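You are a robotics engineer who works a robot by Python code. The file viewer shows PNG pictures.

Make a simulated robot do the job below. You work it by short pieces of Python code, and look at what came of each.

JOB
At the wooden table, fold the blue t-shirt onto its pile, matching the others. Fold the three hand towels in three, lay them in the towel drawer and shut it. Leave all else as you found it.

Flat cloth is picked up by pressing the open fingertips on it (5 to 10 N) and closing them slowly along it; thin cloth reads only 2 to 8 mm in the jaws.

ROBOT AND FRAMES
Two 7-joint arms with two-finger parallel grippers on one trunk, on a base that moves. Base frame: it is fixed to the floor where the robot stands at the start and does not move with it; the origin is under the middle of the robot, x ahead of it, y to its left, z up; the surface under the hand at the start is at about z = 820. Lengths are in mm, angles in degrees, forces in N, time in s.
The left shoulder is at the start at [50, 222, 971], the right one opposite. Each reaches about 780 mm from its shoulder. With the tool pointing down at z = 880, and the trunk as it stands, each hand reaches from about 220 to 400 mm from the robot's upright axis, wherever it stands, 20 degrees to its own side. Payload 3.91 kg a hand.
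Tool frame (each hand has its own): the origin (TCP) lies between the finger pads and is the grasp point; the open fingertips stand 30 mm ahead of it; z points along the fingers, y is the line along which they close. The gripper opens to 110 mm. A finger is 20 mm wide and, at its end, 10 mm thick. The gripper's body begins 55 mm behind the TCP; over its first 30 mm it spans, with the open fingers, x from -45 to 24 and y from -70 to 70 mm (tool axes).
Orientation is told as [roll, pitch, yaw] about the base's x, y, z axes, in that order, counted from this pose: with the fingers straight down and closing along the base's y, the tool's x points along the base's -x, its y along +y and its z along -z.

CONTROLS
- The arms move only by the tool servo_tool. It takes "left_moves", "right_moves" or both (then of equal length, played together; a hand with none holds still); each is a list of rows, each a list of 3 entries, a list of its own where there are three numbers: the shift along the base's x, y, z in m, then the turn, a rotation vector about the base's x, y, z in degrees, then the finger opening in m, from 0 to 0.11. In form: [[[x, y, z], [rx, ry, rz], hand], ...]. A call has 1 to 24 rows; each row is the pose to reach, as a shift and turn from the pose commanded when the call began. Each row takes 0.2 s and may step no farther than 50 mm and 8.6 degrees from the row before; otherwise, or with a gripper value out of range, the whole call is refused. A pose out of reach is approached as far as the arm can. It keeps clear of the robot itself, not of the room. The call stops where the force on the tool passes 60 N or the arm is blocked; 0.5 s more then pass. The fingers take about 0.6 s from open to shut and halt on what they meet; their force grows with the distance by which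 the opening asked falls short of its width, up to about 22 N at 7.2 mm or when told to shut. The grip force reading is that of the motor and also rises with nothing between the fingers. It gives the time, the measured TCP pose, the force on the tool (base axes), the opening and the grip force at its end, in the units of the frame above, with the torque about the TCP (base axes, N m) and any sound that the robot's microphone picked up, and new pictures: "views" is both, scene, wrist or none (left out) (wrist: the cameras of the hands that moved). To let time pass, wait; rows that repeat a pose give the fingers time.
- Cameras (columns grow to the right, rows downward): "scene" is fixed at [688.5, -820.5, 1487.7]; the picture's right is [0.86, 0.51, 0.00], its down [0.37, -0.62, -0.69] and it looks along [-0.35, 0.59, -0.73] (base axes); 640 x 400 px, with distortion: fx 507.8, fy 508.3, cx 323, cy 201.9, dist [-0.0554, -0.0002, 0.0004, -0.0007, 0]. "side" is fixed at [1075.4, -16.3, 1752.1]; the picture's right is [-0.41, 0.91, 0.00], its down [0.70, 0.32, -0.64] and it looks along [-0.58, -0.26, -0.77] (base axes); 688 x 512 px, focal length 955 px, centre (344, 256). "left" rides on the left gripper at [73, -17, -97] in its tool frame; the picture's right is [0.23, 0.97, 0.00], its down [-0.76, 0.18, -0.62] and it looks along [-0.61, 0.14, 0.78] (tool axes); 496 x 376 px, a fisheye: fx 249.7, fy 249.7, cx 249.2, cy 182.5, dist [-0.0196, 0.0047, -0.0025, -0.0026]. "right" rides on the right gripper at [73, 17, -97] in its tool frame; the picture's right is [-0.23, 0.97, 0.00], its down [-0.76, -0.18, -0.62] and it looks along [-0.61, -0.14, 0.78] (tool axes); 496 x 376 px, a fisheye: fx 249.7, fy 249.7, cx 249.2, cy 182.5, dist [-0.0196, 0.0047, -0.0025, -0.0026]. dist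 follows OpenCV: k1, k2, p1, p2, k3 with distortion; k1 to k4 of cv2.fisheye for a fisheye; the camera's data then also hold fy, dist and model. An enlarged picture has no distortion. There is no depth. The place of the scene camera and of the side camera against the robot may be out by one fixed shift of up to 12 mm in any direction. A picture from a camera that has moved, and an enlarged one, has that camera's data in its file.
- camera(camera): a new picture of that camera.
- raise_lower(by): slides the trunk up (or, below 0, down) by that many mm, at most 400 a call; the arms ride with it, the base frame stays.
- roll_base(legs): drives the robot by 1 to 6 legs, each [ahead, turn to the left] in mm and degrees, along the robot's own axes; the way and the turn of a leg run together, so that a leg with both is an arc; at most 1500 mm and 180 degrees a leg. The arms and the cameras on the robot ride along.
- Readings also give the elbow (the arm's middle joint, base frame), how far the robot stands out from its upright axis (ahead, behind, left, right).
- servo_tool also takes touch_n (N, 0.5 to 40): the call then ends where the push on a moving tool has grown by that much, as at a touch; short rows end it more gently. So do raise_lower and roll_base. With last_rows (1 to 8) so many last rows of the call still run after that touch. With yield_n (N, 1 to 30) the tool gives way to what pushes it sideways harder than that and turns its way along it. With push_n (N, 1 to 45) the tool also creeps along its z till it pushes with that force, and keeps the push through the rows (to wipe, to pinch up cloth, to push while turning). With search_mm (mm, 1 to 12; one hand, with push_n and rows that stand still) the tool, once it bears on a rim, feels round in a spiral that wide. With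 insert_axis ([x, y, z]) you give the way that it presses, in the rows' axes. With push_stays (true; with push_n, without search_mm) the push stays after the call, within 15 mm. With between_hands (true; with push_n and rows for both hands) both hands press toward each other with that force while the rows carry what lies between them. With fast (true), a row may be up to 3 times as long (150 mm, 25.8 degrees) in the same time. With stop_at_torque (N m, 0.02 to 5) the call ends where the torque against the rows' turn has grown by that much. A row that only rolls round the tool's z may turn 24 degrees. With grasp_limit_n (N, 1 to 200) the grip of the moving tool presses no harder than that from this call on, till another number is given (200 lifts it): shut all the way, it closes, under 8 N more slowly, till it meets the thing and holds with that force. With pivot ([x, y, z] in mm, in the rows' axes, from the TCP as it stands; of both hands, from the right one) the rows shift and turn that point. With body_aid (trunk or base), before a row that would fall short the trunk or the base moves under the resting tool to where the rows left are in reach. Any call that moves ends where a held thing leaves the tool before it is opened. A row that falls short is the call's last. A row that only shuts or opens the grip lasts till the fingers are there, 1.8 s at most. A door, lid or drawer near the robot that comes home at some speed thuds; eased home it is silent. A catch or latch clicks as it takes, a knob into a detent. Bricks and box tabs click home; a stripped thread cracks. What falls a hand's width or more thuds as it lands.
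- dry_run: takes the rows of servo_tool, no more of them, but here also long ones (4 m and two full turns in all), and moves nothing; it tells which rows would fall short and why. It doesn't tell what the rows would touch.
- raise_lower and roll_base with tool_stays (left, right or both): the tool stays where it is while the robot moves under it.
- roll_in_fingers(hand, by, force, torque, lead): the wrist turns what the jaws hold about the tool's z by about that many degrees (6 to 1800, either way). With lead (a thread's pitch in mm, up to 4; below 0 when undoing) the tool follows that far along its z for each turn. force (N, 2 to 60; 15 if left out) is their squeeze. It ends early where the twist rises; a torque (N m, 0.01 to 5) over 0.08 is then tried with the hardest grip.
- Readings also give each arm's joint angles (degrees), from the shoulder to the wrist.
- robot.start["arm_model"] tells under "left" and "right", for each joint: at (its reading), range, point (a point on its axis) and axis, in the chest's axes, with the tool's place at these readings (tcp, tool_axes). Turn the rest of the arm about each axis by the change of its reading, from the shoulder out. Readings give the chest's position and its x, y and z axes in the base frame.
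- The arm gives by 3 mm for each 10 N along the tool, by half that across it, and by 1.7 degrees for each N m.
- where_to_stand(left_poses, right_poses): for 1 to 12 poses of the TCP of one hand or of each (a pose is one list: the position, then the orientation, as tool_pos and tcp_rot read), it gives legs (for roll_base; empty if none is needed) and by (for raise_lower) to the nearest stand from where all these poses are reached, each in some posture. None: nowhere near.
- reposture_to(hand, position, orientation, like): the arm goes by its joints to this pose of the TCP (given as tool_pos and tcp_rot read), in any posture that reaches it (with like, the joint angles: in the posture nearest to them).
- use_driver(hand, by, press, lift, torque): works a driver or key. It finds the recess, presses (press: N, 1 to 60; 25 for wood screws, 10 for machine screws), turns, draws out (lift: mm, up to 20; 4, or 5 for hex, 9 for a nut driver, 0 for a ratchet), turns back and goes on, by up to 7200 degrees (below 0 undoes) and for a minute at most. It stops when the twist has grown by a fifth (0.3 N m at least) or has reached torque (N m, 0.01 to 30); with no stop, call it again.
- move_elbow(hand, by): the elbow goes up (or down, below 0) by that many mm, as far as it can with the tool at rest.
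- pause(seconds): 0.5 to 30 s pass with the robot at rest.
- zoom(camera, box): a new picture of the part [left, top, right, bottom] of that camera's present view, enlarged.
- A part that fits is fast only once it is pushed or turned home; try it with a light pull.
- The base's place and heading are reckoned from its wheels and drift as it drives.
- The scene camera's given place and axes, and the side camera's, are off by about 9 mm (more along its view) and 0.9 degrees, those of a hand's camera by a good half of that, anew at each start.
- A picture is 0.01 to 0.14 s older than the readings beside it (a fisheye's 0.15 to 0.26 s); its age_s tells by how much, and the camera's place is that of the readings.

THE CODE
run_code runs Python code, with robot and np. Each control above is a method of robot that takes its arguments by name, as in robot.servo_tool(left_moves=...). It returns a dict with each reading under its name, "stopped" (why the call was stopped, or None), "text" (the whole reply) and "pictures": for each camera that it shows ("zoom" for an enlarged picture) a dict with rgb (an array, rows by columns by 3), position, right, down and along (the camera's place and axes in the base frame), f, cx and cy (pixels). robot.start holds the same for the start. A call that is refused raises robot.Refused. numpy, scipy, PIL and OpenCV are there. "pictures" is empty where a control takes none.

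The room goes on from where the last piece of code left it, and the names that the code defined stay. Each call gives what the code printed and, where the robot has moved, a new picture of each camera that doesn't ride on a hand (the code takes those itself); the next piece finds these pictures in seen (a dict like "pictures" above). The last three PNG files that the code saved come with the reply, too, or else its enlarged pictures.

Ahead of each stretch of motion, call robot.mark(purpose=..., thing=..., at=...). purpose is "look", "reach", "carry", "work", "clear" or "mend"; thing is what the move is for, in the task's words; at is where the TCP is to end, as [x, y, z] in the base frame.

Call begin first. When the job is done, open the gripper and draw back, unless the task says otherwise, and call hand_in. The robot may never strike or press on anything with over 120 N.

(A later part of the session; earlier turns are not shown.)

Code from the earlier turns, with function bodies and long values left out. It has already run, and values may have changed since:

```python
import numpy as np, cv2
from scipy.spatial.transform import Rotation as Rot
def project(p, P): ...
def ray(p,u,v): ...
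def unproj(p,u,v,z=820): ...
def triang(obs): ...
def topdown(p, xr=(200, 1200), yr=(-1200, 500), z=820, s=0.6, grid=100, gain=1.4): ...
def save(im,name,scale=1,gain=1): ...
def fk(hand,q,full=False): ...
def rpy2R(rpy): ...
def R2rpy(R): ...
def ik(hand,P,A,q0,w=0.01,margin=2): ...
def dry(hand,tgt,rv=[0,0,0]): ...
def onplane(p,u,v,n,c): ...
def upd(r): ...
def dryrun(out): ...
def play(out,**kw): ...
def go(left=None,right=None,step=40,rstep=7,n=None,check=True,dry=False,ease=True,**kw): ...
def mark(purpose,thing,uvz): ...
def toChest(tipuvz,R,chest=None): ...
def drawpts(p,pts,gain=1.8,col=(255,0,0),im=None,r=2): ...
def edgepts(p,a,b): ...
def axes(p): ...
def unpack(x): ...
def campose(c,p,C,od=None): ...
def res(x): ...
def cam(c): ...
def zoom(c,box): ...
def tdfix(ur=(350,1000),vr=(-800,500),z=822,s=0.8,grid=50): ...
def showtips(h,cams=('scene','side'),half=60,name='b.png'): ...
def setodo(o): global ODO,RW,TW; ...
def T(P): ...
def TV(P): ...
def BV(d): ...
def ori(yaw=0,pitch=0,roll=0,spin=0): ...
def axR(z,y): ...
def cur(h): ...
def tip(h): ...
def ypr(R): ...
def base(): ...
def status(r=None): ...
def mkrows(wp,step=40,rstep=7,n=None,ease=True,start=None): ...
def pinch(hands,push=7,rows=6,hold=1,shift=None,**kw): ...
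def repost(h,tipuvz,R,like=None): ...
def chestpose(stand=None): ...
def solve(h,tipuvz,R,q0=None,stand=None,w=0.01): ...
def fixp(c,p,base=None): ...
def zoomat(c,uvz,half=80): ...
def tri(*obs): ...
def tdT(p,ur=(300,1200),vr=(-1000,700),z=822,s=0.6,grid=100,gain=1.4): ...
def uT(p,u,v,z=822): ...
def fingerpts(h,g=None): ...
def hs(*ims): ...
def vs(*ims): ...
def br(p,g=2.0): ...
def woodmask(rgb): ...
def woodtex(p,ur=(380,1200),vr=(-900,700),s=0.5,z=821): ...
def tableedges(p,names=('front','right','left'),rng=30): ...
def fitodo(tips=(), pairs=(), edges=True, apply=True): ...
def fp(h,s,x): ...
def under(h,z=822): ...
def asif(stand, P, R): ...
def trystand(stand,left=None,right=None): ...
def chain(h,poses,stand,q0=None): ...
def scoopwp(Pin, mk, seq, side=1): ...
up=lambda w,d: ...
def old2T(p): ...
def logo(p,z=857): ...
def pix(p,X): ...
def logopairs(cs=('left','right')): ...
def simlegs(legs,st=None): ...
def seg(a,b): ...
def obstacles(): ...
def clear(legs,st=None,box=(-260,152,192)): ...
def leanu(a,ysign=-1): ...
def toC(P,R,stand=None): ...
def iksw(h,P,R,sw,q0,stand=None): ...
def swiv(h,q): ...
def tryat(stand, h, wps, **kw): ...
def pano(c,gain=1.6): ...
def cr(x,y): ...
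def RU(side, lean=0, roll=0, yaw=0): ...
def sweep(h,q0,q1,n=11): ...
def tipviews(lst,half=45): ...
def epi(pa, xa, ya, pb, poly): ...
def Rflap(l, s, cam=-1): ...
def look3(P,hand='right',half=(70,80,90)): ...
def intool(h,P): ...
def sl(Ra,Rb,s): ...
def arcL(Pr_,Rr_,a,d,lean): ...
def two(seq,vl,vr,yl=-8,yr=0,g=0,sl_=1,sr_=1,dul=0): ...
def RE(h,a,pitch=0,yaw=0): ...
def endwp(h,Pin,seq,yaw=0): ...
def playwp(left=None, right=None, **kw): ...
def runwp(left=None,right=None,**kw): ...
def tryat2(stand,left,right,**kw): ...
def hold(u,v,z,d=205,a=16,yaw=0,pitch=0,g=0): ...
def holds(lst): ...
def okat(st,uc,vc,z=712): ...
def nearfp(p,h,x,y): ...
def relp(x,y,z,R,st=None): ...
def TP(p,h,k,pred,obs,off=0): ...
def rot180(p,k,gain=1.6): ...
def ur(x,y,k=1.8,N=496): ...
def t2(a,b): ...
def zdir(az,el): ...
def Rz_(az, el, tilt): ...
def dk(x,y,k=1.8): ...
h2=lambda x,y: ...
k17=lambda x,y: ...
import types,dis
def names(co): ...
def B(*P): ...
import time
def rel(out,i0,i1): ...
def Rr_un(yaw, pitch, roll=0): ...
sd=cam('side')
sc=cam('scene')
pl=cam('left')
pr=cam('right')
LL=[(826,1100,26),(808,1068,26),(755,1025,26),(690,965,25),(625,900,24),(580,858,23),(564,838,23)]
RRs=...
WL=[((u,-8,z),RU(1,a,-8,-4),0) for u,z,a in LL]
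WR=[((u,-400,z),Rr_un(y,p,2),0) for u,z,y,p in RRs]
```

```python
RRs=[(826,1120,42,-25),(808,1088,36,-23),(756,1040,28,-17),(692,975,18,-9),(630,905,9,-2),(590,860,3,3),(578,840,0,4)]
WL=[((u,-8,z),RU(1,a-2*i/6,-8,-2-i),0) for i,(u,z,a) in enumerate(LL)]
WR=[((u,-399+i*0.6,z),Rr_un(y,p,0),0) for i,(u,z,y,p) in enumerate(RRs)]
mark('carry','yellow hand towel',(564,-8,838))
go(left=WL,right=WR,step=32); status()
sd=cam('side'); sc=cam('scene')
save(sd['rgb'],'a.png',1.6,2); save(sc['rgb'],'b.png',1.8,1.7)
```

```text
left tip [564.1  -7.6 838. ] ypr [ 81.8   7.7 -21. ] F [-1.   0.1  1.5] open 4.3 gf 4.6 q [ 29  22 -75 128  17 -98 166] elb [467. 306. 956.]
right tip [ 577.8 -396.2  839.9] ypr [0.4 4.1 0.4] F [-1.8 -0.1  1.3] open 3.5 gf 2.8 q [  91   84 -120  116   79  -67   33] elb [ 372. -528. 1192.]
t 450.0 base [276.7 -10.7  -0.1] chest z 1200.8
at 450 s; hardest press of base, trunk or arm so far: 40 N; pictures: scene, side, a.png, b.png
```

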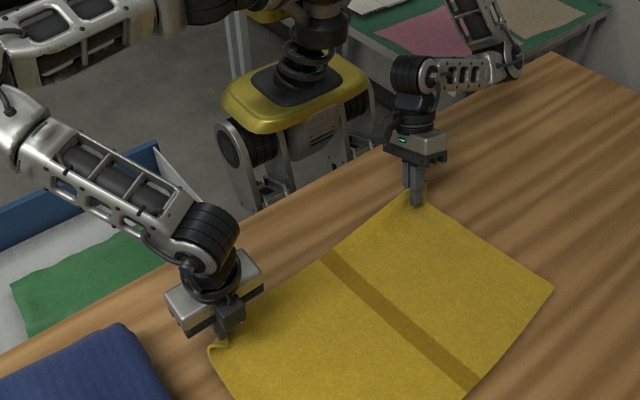

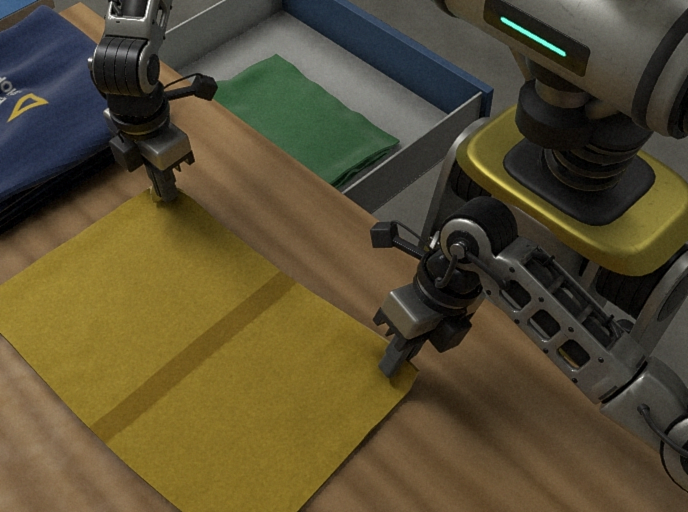

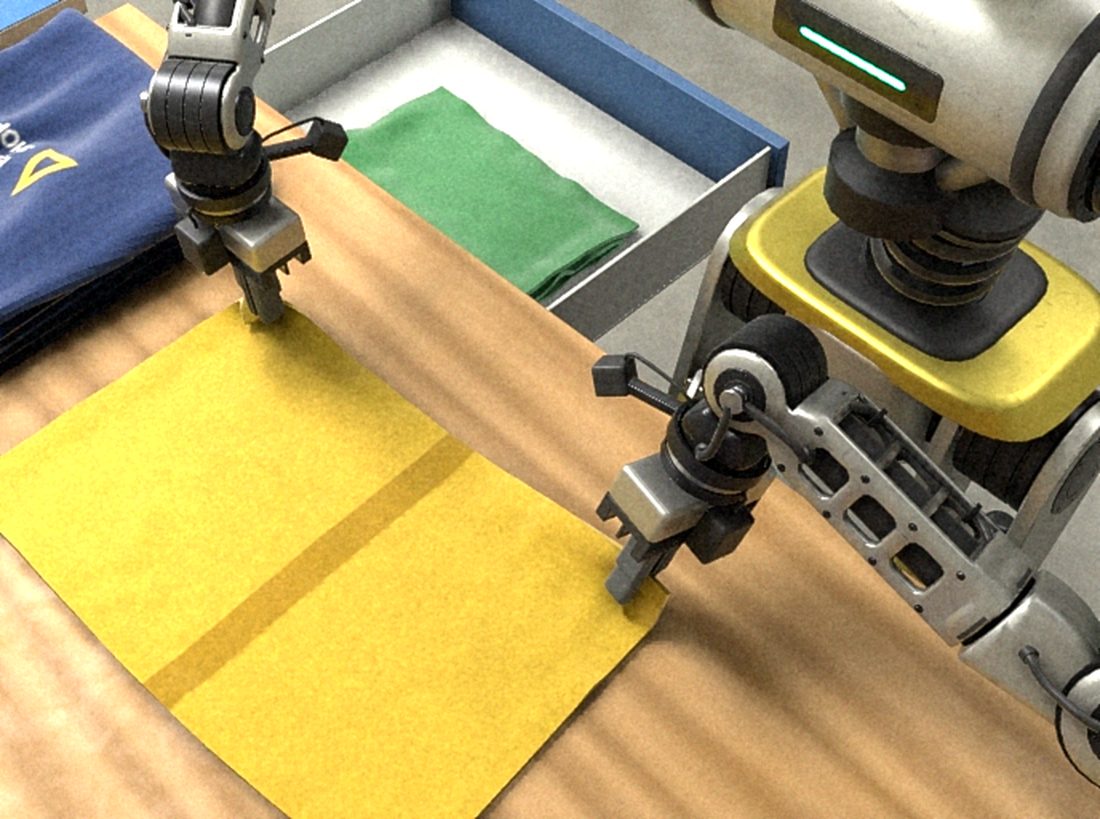

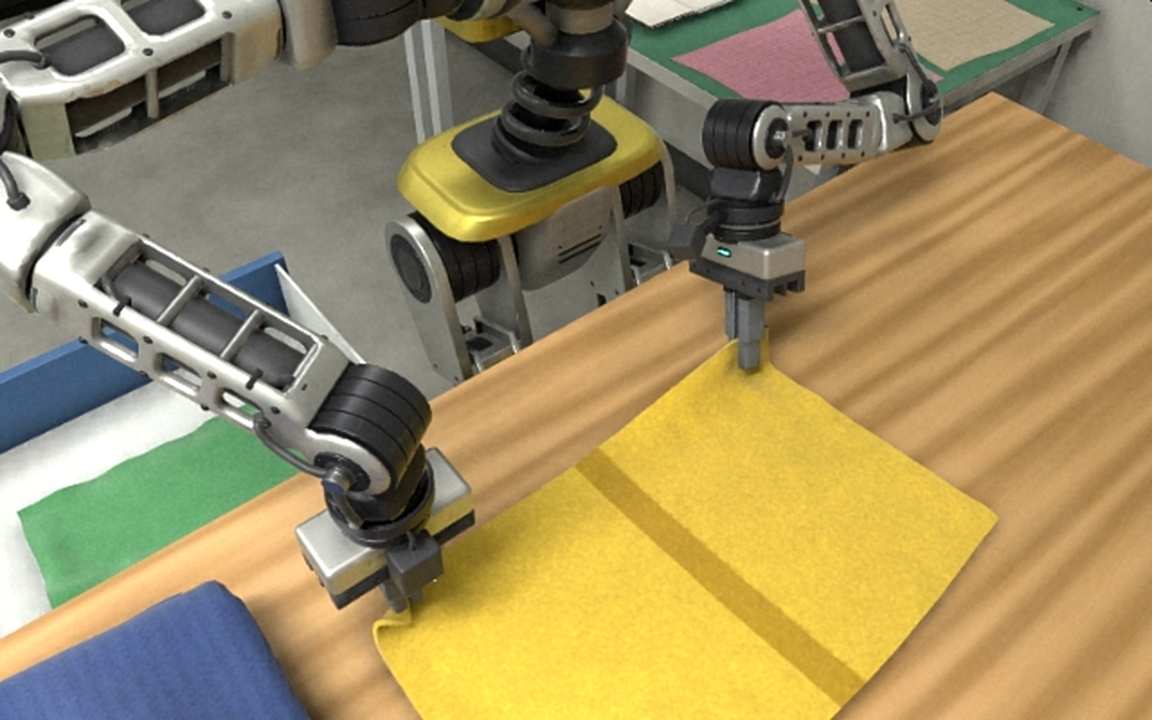

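```python
k=lambda x,y,s:((x+0.5)/s-0.5,(y+0.5)/s-0.5)
for p in [(997,519),(900,453),(800,385),(870,683),(835,718),(600,449),(577,466),(423,718),(380,645)]: print('sc',p,np.round(uT(sc,*k(*p,1.8),824)))
for p in [(482,815),(560,730),(640,640),(285,817),(172,710),(143,683),(0,537),(0,458),(220,315),(472,450),(450,433)]: print('sd',p,np.round(uT(sd,*k(*p,1.6),824)))
pr=cam('right'); pl=cam('left'); save(np.hstack([pl['rgb'],pr['rgb']]),'c.png',1.5,1.5)
```

```text
sc (997, 519) [822.  45. 824.]
sc (900, 453) [723.  36. 824.]
sc (800, 385) [609.  26. 824.]
sc (870, 683) [ 848. -158.  824.]
sc (835, 718) [ 849. -200.  824.]
sc (600, 449) [ 550. -177.  824.]
sc (577, 466) [ 552. -205.  824.]
sc (423, 718) [ 663. -435.  824.]
sc (380, 645) [ 594. -430.  824.]
sd (482, 815) [746.  40. 824.]
sd (560, 730) [668.  32. 824.]
sd (640, 640) [579.  22. 824.]
sd (285, 817) [837. -48. 824.]
sd (172, 710) [ 843. -162.  824.]
sd (143, 683) [ 845. -193.  824.]
sd (0, 537) [ 850. -367.  824.]
sd (0, 458) [ 811. -430.  824.]
sd (220, 315) [ 601. -433.  824.]
sd (472, 450) [ 549. -183.  824.]
sd (450, 433) [ 550. -207.  824.]
at 450 s; hardest press of base, trunk or arm so far: 40 N; pictures: c.png
```

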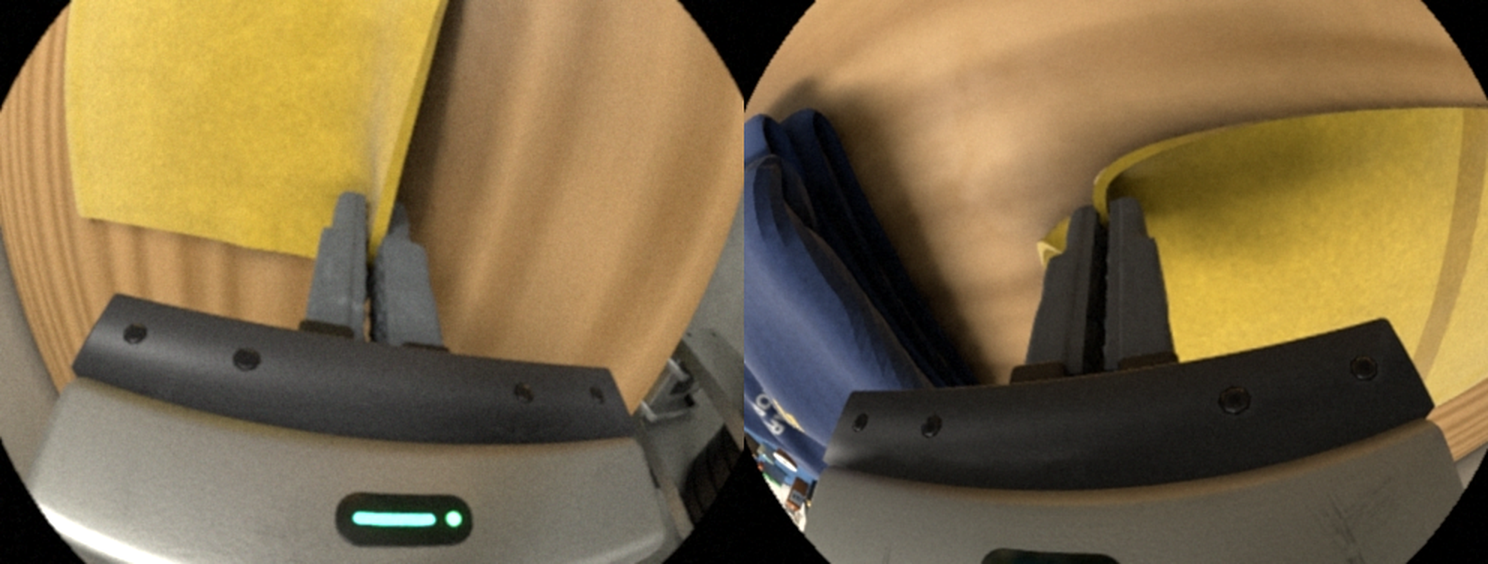

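```python
Rl0=cur('left')[1]; Rr0=cur('right')[1]; tl=tip('left'); tr=tip('right')
Rs=ori(5,0,-4.6); RsR=ori(5,-2,-4.6)
HL=np.array([547,9,858.]); HR=np.array([803,31,858.])
WL=[(tl-2*Rl0[:,2],Rl0,15),(tl-22*Rl0[:,2]+[-6,0,0],Rl0,17),(tl+[-22,4,50],sl(Rl0,Rs,0.15),26),((544,6,892),sl(Rl0,Rs,0.6),36),(HL,Rs,40)]
WR=[(tr+[0,0,2],Rr0,15),(tr+[0,0,22],Rr0,18),(tr+[25,45,55],sl(Rr0,RsR,0.2),26),((720,-140,905),sl(Rr0,RsR,0.6),36),(HR,RsR,40)]
go(left=WL,right=WR,step=42,rstep=8,dry=True)
print(solve('right',HR,RsR),solve('right',HR-[0,0,40],RsR),solve('left',HL,Rs))
```

```text
14 rows: every row is in reach
(array([  81.6,  -10.7, -105.8,   41.6,   90.5,  -76.4,   48.9]), np.float64(0.0), np.float64(0.0), array([ 609.3, -160.7, 1153.1])) (array([  76.4,  -13.8, -107.2,   34. ,   89.1,  -73.1,   45.6]), np.float64(0.0), np.float64(0.0), array([ 599.4, -145.2, 1128.1])) (array([  47.6,   23. ,  -77.8,  123.6,   53.1, -100.4,   96.3]), np.float64(0.0), np.float64(0.0), array([ 536.5,  308.2, 1014.2]))
at 450 s; hardest press of base, trunk or arm so far: 40 N; pictures: scene, side
```

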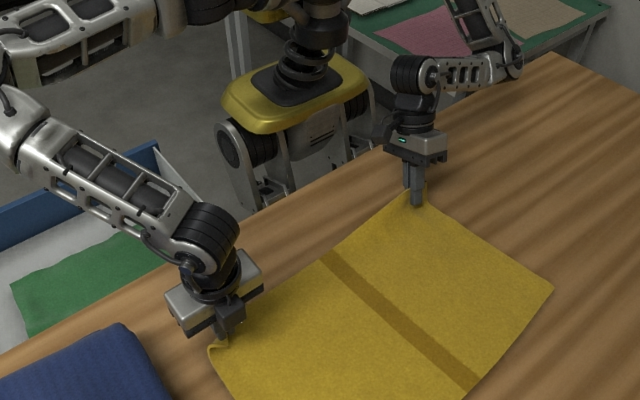

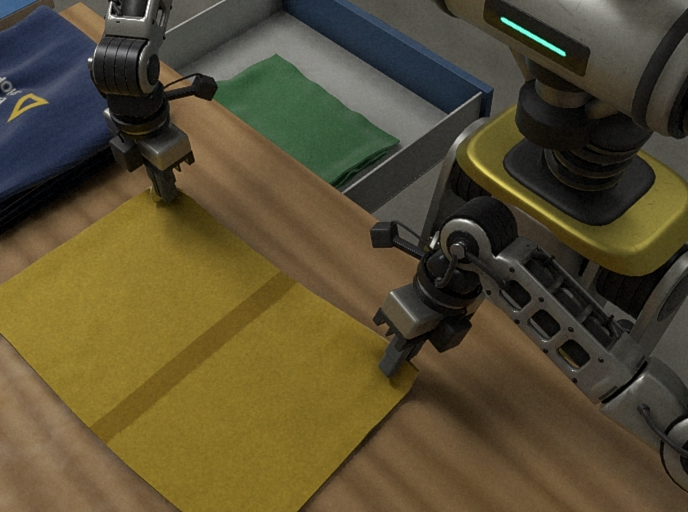

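```python
mark('reach','yellow hand towel',HR)
runwp(left=[(tl,Rl0,15),WL[0]],right=[(tr,Rr0,15),WR[0]])
go(left=WL[1:],right=WR[1:],step=42,rstep=8); status()
zl=zoomat('left',(547,10,822),70); zr=zoomat('right',(803,35,822),70); sc=cam('scene')
save(sc['rgb'],'b.png',1.8,1.7); save(np.hstack([zl['rgb'],zr['rgb']]),'c.png',1.5,1.5)
```

```text
left tip [547.1   8.7 857.7] ypr [ 5.   0.3 -4.7] F [-2.9  0.2 -0.7] open 39.4 gf 0.0 q [ 50  23 -80 123  55 -99  97] elb [ 542.  310. 1022.]
right tip [803.6  30.9 858.3] ypr [ 4.9 -2.1 -4.5] F [-0.8 -0.3  0.6] open 39.4 gf 0.2 q [  81  -11 -105   42   89  -77   49] elb [ 609. -161. 1151.]
t 454.4 base [276.7 -10.7  -0.1] chest z 1200.6
at 454 s; hardest press of base, trunk or arm so far: 40 N; pictures: scene, side, b.png, c.png
```

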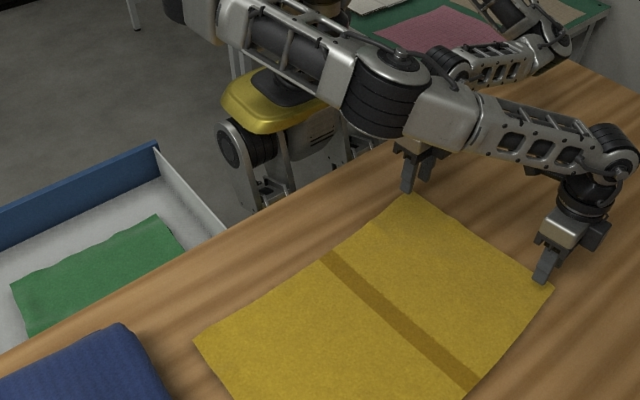

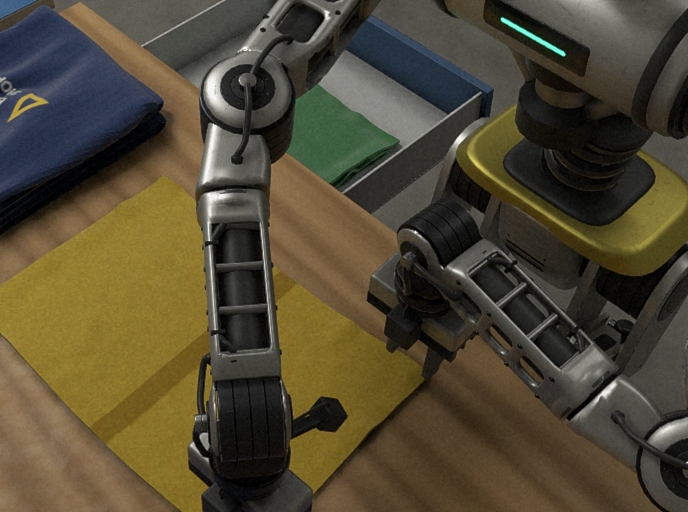

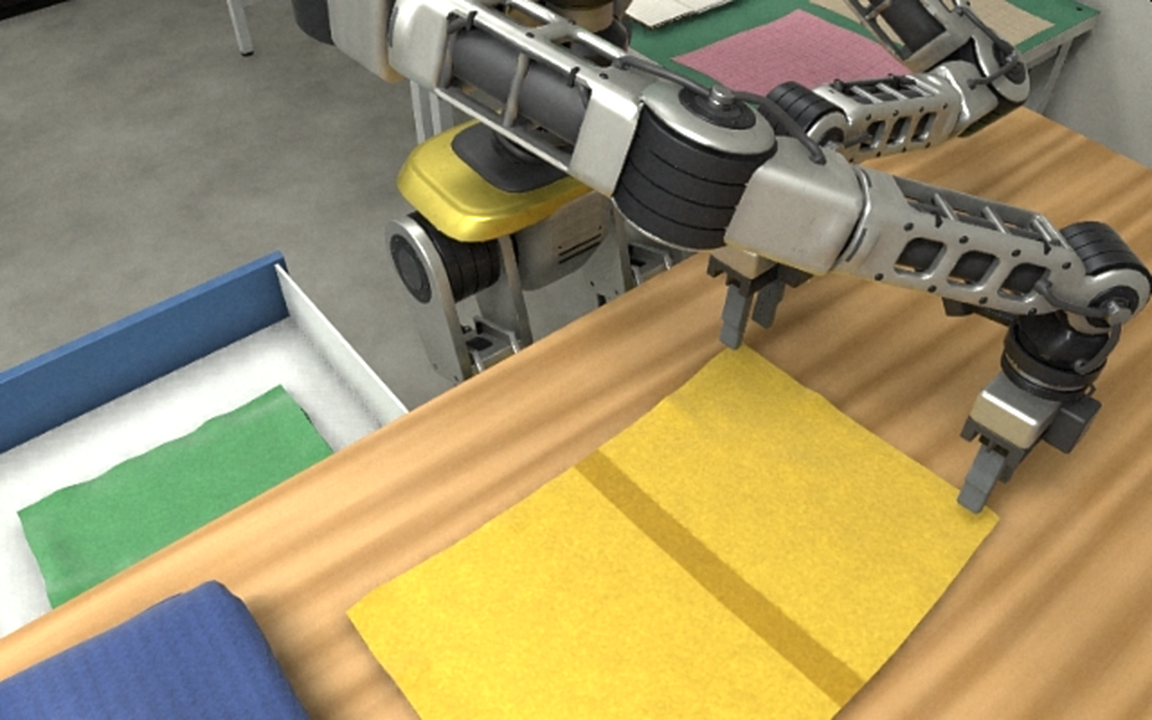

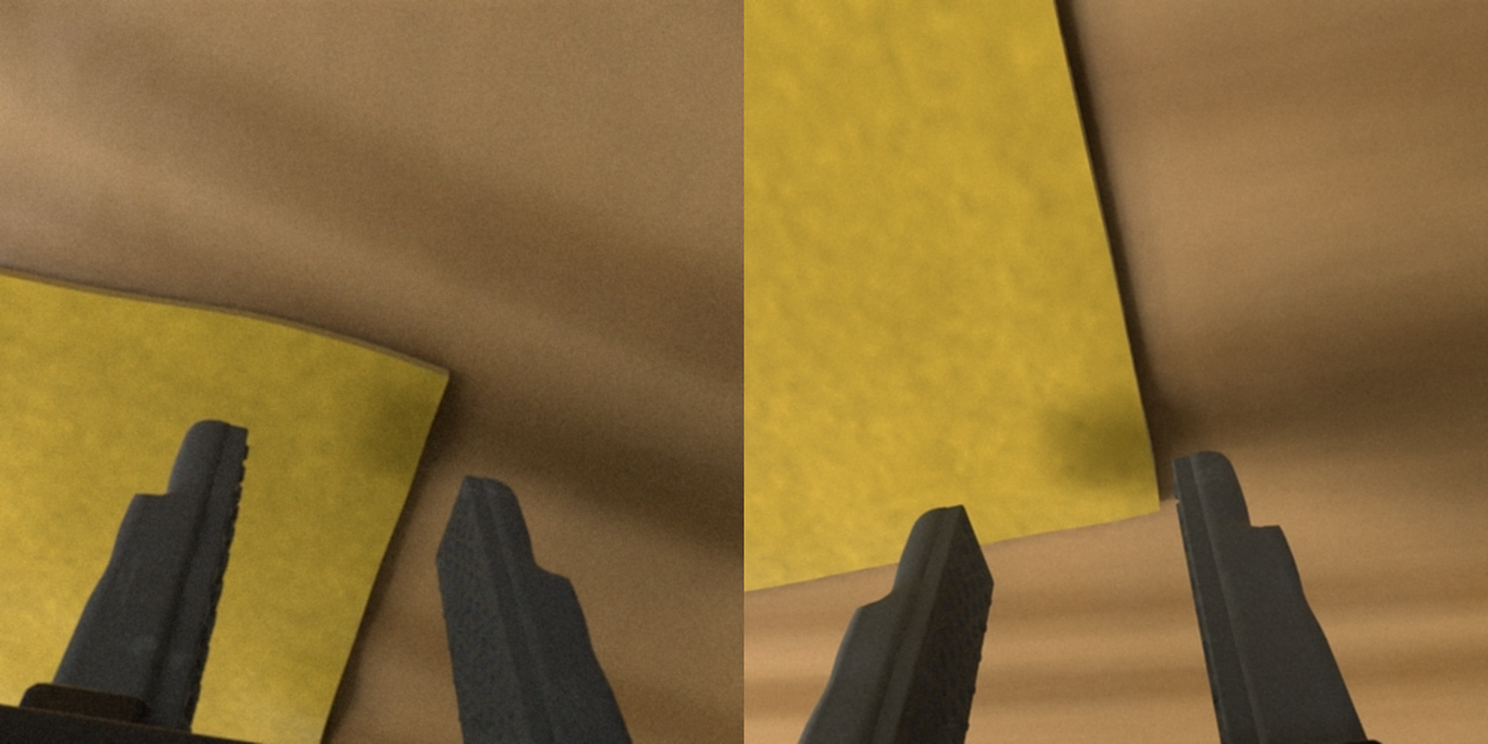

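```python
for p in [(447,375),(400,500),(325,740),(280,325),(100,293)]: print('L',np.round(uT(zl,*k(*p,1.5),824),1))
for p in [(1159,511),(1130,345),(1056,0),(1000,542),(800,582)]: print('R',np.round(uT(zr,*k(p[0]-744,p[1],1.5),824),1))
print([np.round(uT(sc,*k(*p,1.8),824)) for p in [(347,609),(997,519)]])
```

```text
L [529.4  22.1 824. ]
L [561.4  23.2 824. ]
L [647.2  30.6 824. ]
L [531.4 -14.8 824. ]
L [537.9 -52.  824. ]
R [824.1  45.1 824. ]
R [782.2  42.6 824. ]
R [726.  37. 824.]
R [829.2   2.9 824. ]
R [836.8 -57.2 824. ]
[array([ 551., -436.,  824.]), array([822.,  45., 824.])]
at 454 s; hardest press of base, trunk or arm so far: 40 N; pictures: none, as the robot has not moved
```

```python
mark('reach','yellow hand towel',(805,31,822))
go(left=[((548,10,822),Rs,40)],right=[((805,31,822),RsR,40)],step=14); status()
sh=np.array([1.5,-18,1.])
pinch(['left','right'],push=6,rows=6,shift={'left':sh,'right':sh}); status()
zl=zoomat('left',tip('left'),70); zr=zoomat('right',tip('right'),70)
save(np.hstack([zl['rgb'],zr['rgb']]),'c.png',1.5,1.7)
```

```text
left tip [548.   10.3 822.6] ypr [ 4.9 -0.5 -4.7] F [-0.8 -1.   4.3] open 39.4 gf 0.1 q [ 47  24 -83 120  49 -94  95] elb [ 531.  315. 1011.]
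right tip [804.5  31.3 823. ] ypr [ 5.1 -1.7 -4.8] F [-3.3 -0.   4.3] open 39.4 gf 0.0 q [  76  -14 -105   33   88  -74   45] elb [ 598. -142. 1128.]
t 456.0 base [276.7 -10.7  -0.1] chest z 1200.7
left tip [549.6  -7.4 822.8] ypr [ 5.  -0.5 -4.6] F [-0.9  2.4  5.6] open 6.6 gf 4.8 q [ 47  21 -83 118  49 -95  96] elb [ 535.  296. 1008.]
right tip [805.9  13.8 823.2] ypr [ 5.2 -2.1 -5.1] F [-4.3  1.2  6.3] open 7.0 gf 2.8 q [  77  -10 -105   39   87  -74   47] elb [ 606. -165. 1131.]
t 457.9 base [276.7 -10.7  -0.1] chest z 1200.7
at 458 s; hardest press of base, trunk or arm so far: 40 N; pictures: scene, side, c.png
```

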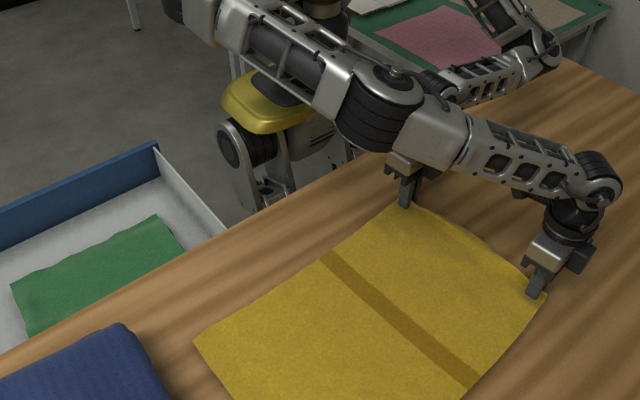

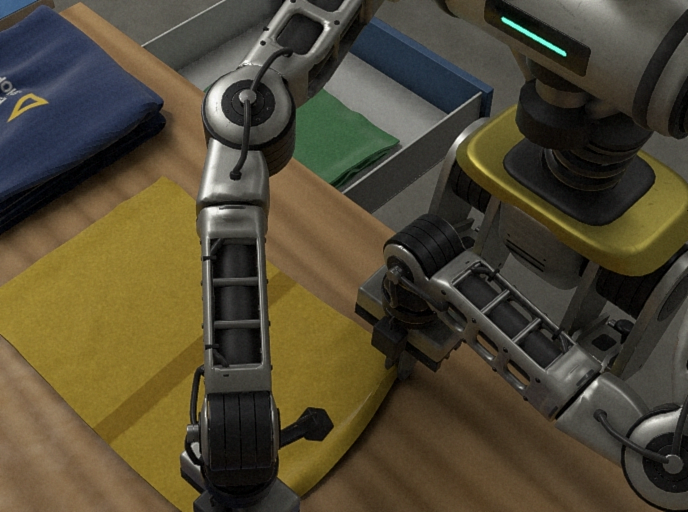

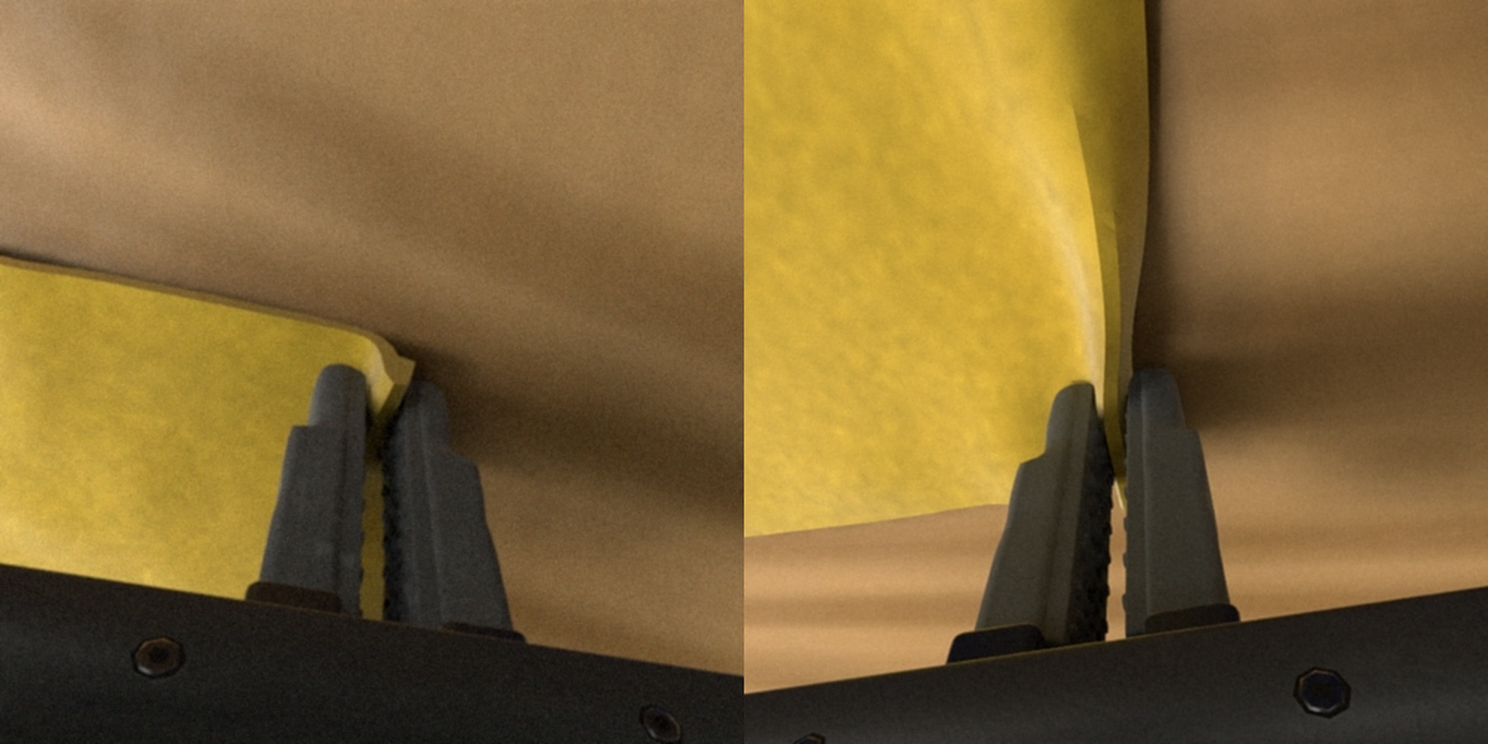

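```python
def pair(c,phi,lean,d=257,dyl=0,dyr=0,g=0):
    c=np.array(c,float); a=np.array([np.cos(np.radians(phi)),np.sin(np.radians(phi)),0])
    return (c-a*d/2,ori(phi+dyl,0,lean),g),(c+a*d/2,ori(phi+dyr,0,lean),g)
print(np.degrees(Rot.from_matrix(ori(-90,0,30)@RU(-1,30).T).magnitude()))
seq=[pair((677,-6,862),4,-3,256),pair((675,-45,960),-6,3,255),pair((690,-75,1080),-32,14,255),pair((760,-50,1200),-62,26,256,0,2),pair((835,-10,1272),-85,33,258,0,5),pair((864,0,1282),-90,35,259,0,6)]
WL=[s[0] for s in seq]; WR=[s[1] for s in seq]
go(left=WL,right=WR,step=38,rstep=7,dry=True)
for h,W in (('left',WL),('right',WR)):
    q=None
    for w in W:
        o=solve(h,*w[:2],q0=q); q=o[0]; print(h,o[:3])
    for u,z,a in [(790,1212,28),(612,1096,2),(531,946,-16),(656,843,-22),(850,822,-4.6)]:
        o=solve(h,(u,129 if h=='left' else -129,z),RU(-1,a,0,0 if h=='left' else 6),q0=q); q=o[0]; print('   ',o[:3])
```

```text
7.738329939063497e-15
20 rows: every row is in reach
left (array([  50.7,   17.1,  -79.8,  119. ,   54.8, -101.7,   97.9]), np.float64(0.0), np.float64(0.0))
left (array([  66.4,    6.6,  -75.8,  117.5,   73.9, -113. ,   99.4]), np.float64(0.0), np.float64(0.0))
left (array([  97.1,    6.4,  -77.6,  111.9,   97.9, -113. ,   74.3]), np.float64(0.0), np.float64(0.0))
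left (array([ 114.3,   20.3,  -78.7,  101.9,   91.6, -113. ,   17.2]), np.float64(0.0), np.float64(0.0))
left (array([116.9,  27. , -79.3,  81.7,  81.8, -99.4, -32.1]), np.float64(0.0), np.float64(0.0))
left (array([116. ,  25.8, -79.3,  72.6,  80.2, -94. , -44.2]), np.float64(0.0), np.float64(0.0))
    (array([111.9,  35.1, -79.7,  95.3,  85.6, -97.3, -30.5]), np.float64(0.0), np.float64(0.0))
    (array([105.8,  44.9, -82.8, 123.3, 107.7, -98.6,  -9.4]), np.float64(0.0), np.float64(0.0))
    (array([ 86.4,  46.5, -96.1, 130.3,  98.5, -86.7,  -6.8]), np.float64(0.0), np.float64(0.0))
    (array([ 76.2,  32.4, -99.5,  88.1,  97.1, -85.2, -35.1]), np.float64(0.0), np.float64(0.0))
    (array([ 76.2,   8.5, -99. ,  34. ,  93.4, -76.7, -64. ]), np.float64(0.0), np.float64(0.0))
right (array([  81.4,   -4.5, -102.4,   46.6,   89.8,  -77.8,   48.1]), np.float64(0.0), np.float64(0.0))
right (array([ 91.3,  14.6, -96.6,  69.1,  95. , -82. ,  59.9]), np.float64(0.0), np.float64(0.0))
right (array([101.4,  35.8, -89.6,  85.2, 100.7, -84. ,  81.8]), np.float64(0.0), np.float64(0.0))
right (array([112.7,  38.7, -85.9,  85.2,  98.3, -84.8, 108.8]), np.float64(0.0), np.float64(0.0))
right (array([120.7,  28.6, -87.5,  76.5,  91.7, -87.1, 129.3]), np.float64(0.0), np.float64(0.0))
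right (array([121.3,  24.4, -88.5,  71.4,  89.4, -86.4, 131.9]), np.float64(0.0), np.float64(0.0))
    (array([119.2,  33.3, -89.8,  94.1,  92.7, -88.4, 145.4]), np.float64(0.0), np.float64(0.0))
    (array([115.2,  40.1, -93.3, 121.6, 111.3, -90.6, 164.9]), np.float64(0.0), np.float64(0.0))
    (array([  96.6,   38. , -106.6,  127.9,  102.7,  -79.2,  170. ]), np.float64(0.0), np.float64(0.0))
    (array([  82.8,   25.5, -109.3,   85.7,  103.2,  -80.5,  141.1]), np.float64(0.0), np.float64(0.0))
    (array([  77.9,    2.8, -107.3,   29.1,  101.5,  -75.1,  109.8]), np.float64(0.0), np.float64(0.0))
at 458 s; hardest press of base, trunk or arm so far: 40 N; pictures: scene, side
```

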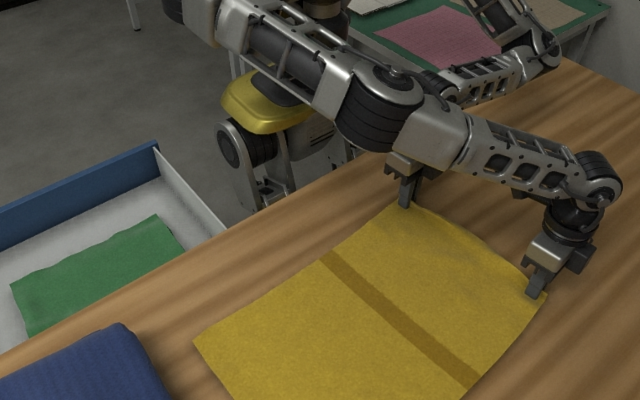

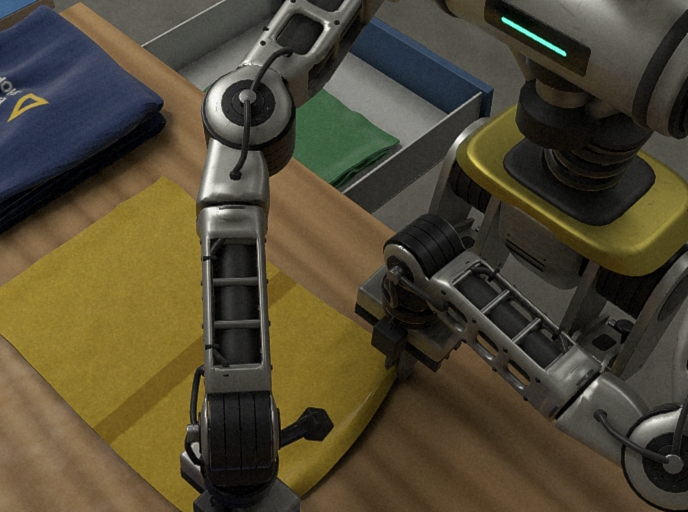

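```python
mark('carry','yellow hand towel',(864,-129,1282))
go(left=WL,right=WR,step=36,rstep=6.5); status()
time.sleep(2)
sd=cam('side'); sc=cam('scene'); pl=cam('left'); pr=cam('right')
save(sd['rgb'],'a.png',1.6,2); save(sc['rgb'],'b.png',1.8,1.7); save(np.hstack([pl['rgb'],pr['rgb']]),'c.png',1.5,1.6)
```

```text
left tip [ 864.5  129.1 1280.2] ypr [-89.5   0.3  34.8] F [-2.   0.2 -1.4] open 6.2 gf 3.3 q [123  26 -91  72  88 -88 -43] elb [ 559.  323. 1348.]
right tip [ 864.7 -130.5 1280.9] ypr [-83.7   0.1  35.3] F [0.1 0.  0.4] open 6.6 gf 2.5 q [121  25 -88  72  89 -86 132] elb [ 562. -342. 1344.]
t 462.6 base [276.7 -10.7  -0.1] chest z 1199.8
at 467 s; hardest press of base, trunk or arm so far: 40 N; pictures: scene, side, a.png, b.png, c.png
```

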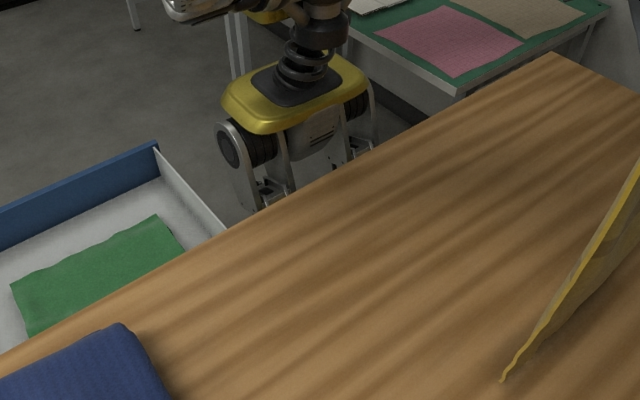

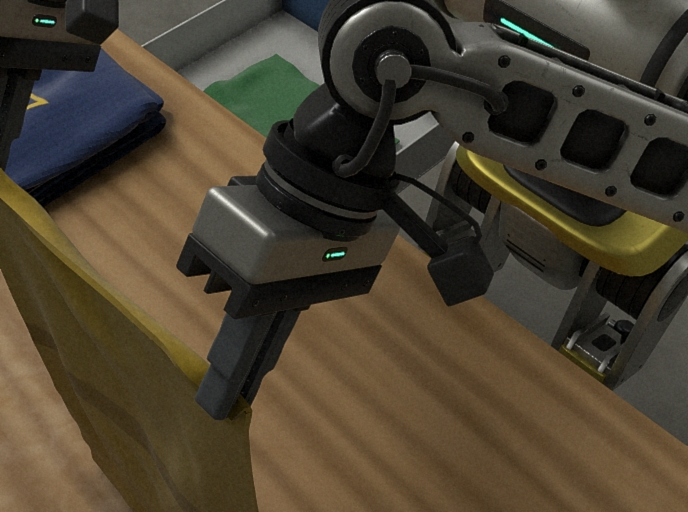

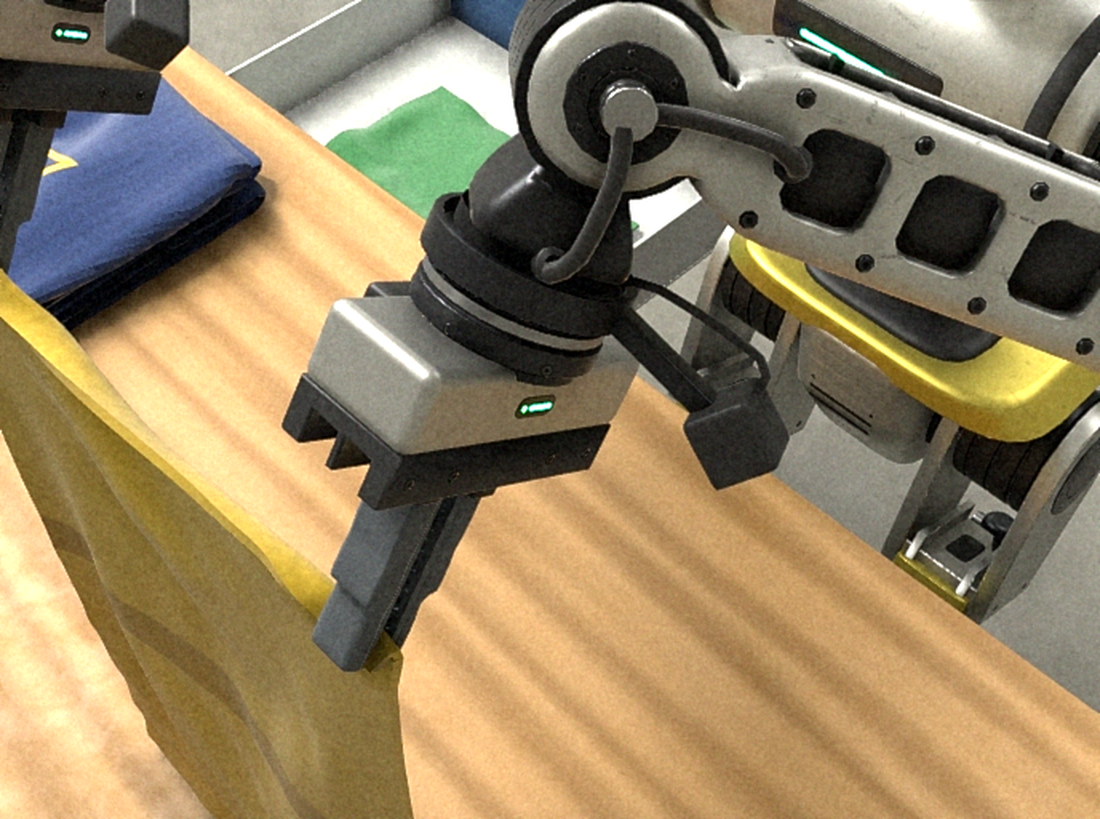

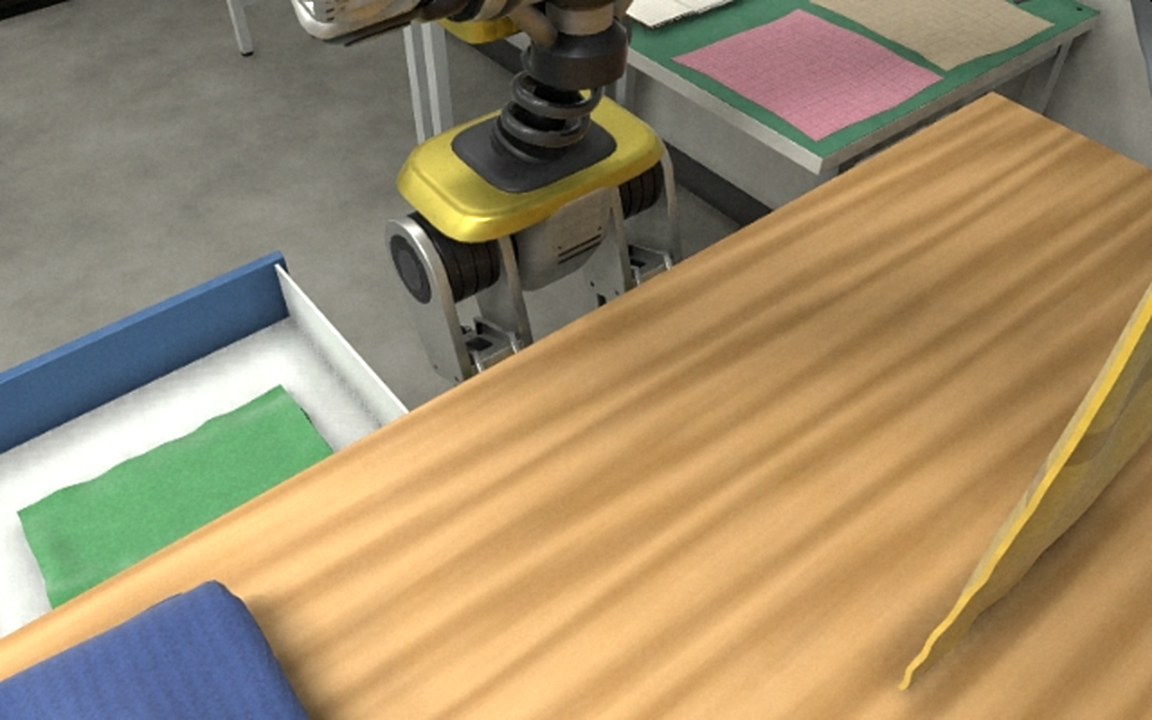

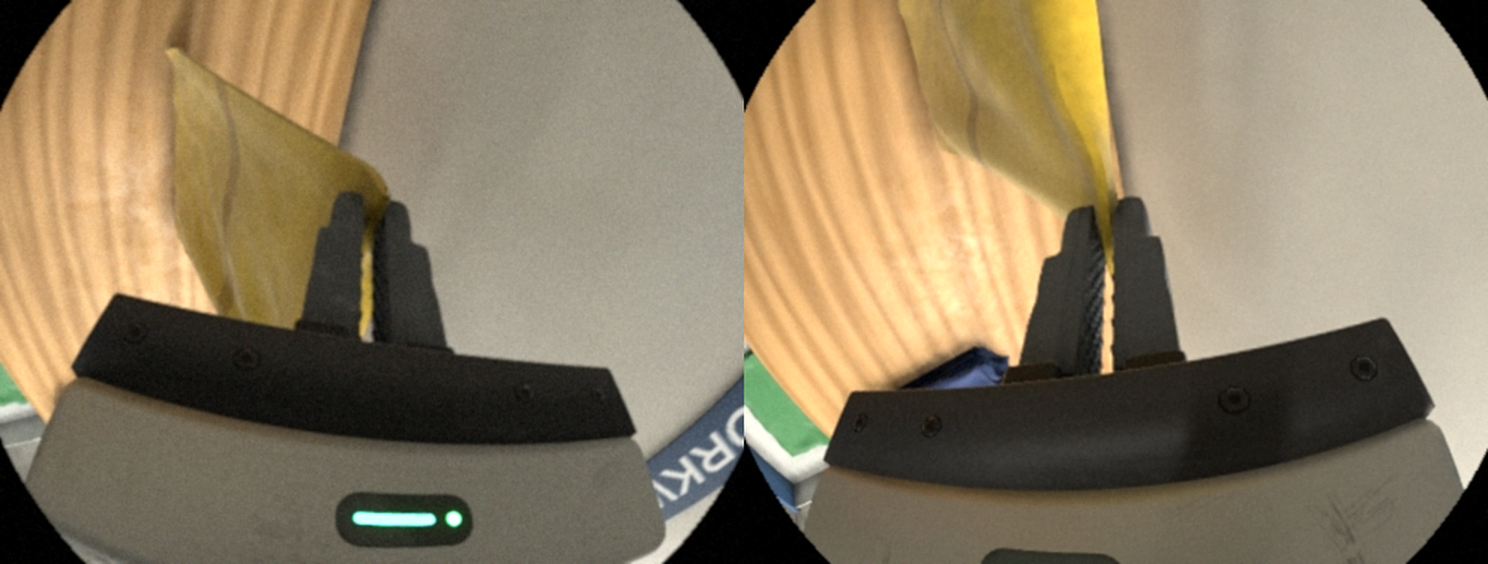

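```python
print(onplane(sc,*k(903,688,1.8),(1,0,0),866),onplane(sc,*k(903,688,1.8),(1,0,0),872), onplane(pl,*k(172,48,1.5),(0,1,0),146))
def two2(seq,**kw): return two(seq,129,-130,yl=0,yr=8,sl_=-1,sr_=-1,**kw)
lay1=[(862,1270,35),(854,1252,33),(790,1212,28),(715,1172,18),(612,1096,2),(568,1020,-10),(540,970,-14)]
go(**two2(lay1),step=30,dry=True)
```

```text
[ 866.  -139.8  820.3] [ 872.  -171.1  874.9] [840.4 146.  856.6]
17 rows: every row is in reach
at 468 s; hardest press of base, trunk or arm so far: 40 N; pictures: scene, side
```

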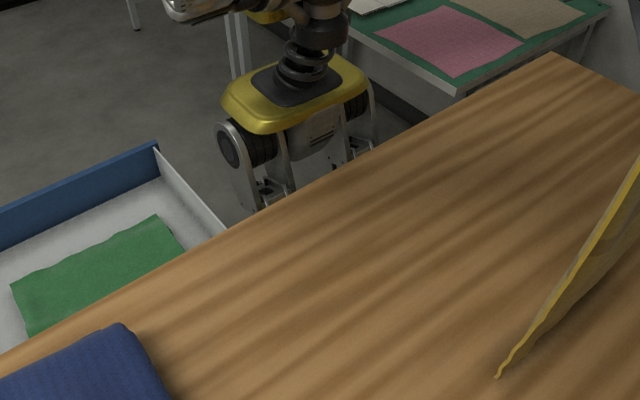

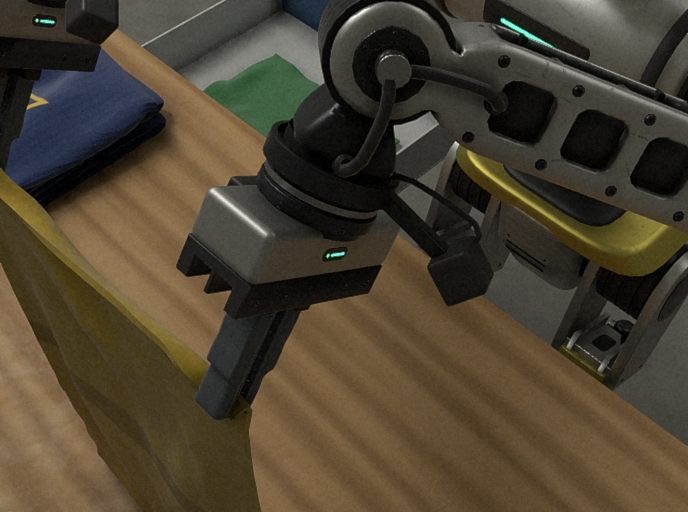

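```python
lay1=[(862,1272,35),(852,1255,33),(790,1216,28),(715,1176,18),(612,1100,2),(568,1024,-10),(542,976,-14)]
mark('work','yellow hand towel',(542,-130,976))
go(**two2(lay1),step=28); status()
sd=cam('side'); sc=cam('scene')
save(sd['rgb'],'a.png',1.6,2); save(sc['rgb'],'b.png',1.8,1.7)
```

```text
left tip [541.1 129.  975.2] ypr [-89.9  -0.2 -14. ] F [-1.2 -0.3  0.1] open 6.2 gf 3.3 q [  99   46 -103  131  105  -83   -8] elb [ 544.  410. 1232.]
right tip [ 541.6 -129.6  975. ] ypr [-82.2  -0.3 -14.2] F [-0.3 -1.4  0.8] open 6.6 gf 2.8 q [  98   39 -101  128  105  -84  169] elb [ 566. -405. 1232.]
t 471.6 base [276.7 -10.7  -0.1] chest z 1200.9
at 472 s; hardest press of base, trunk or arm so far: 40 N; pictures: scene, side, a.png, b.png
```

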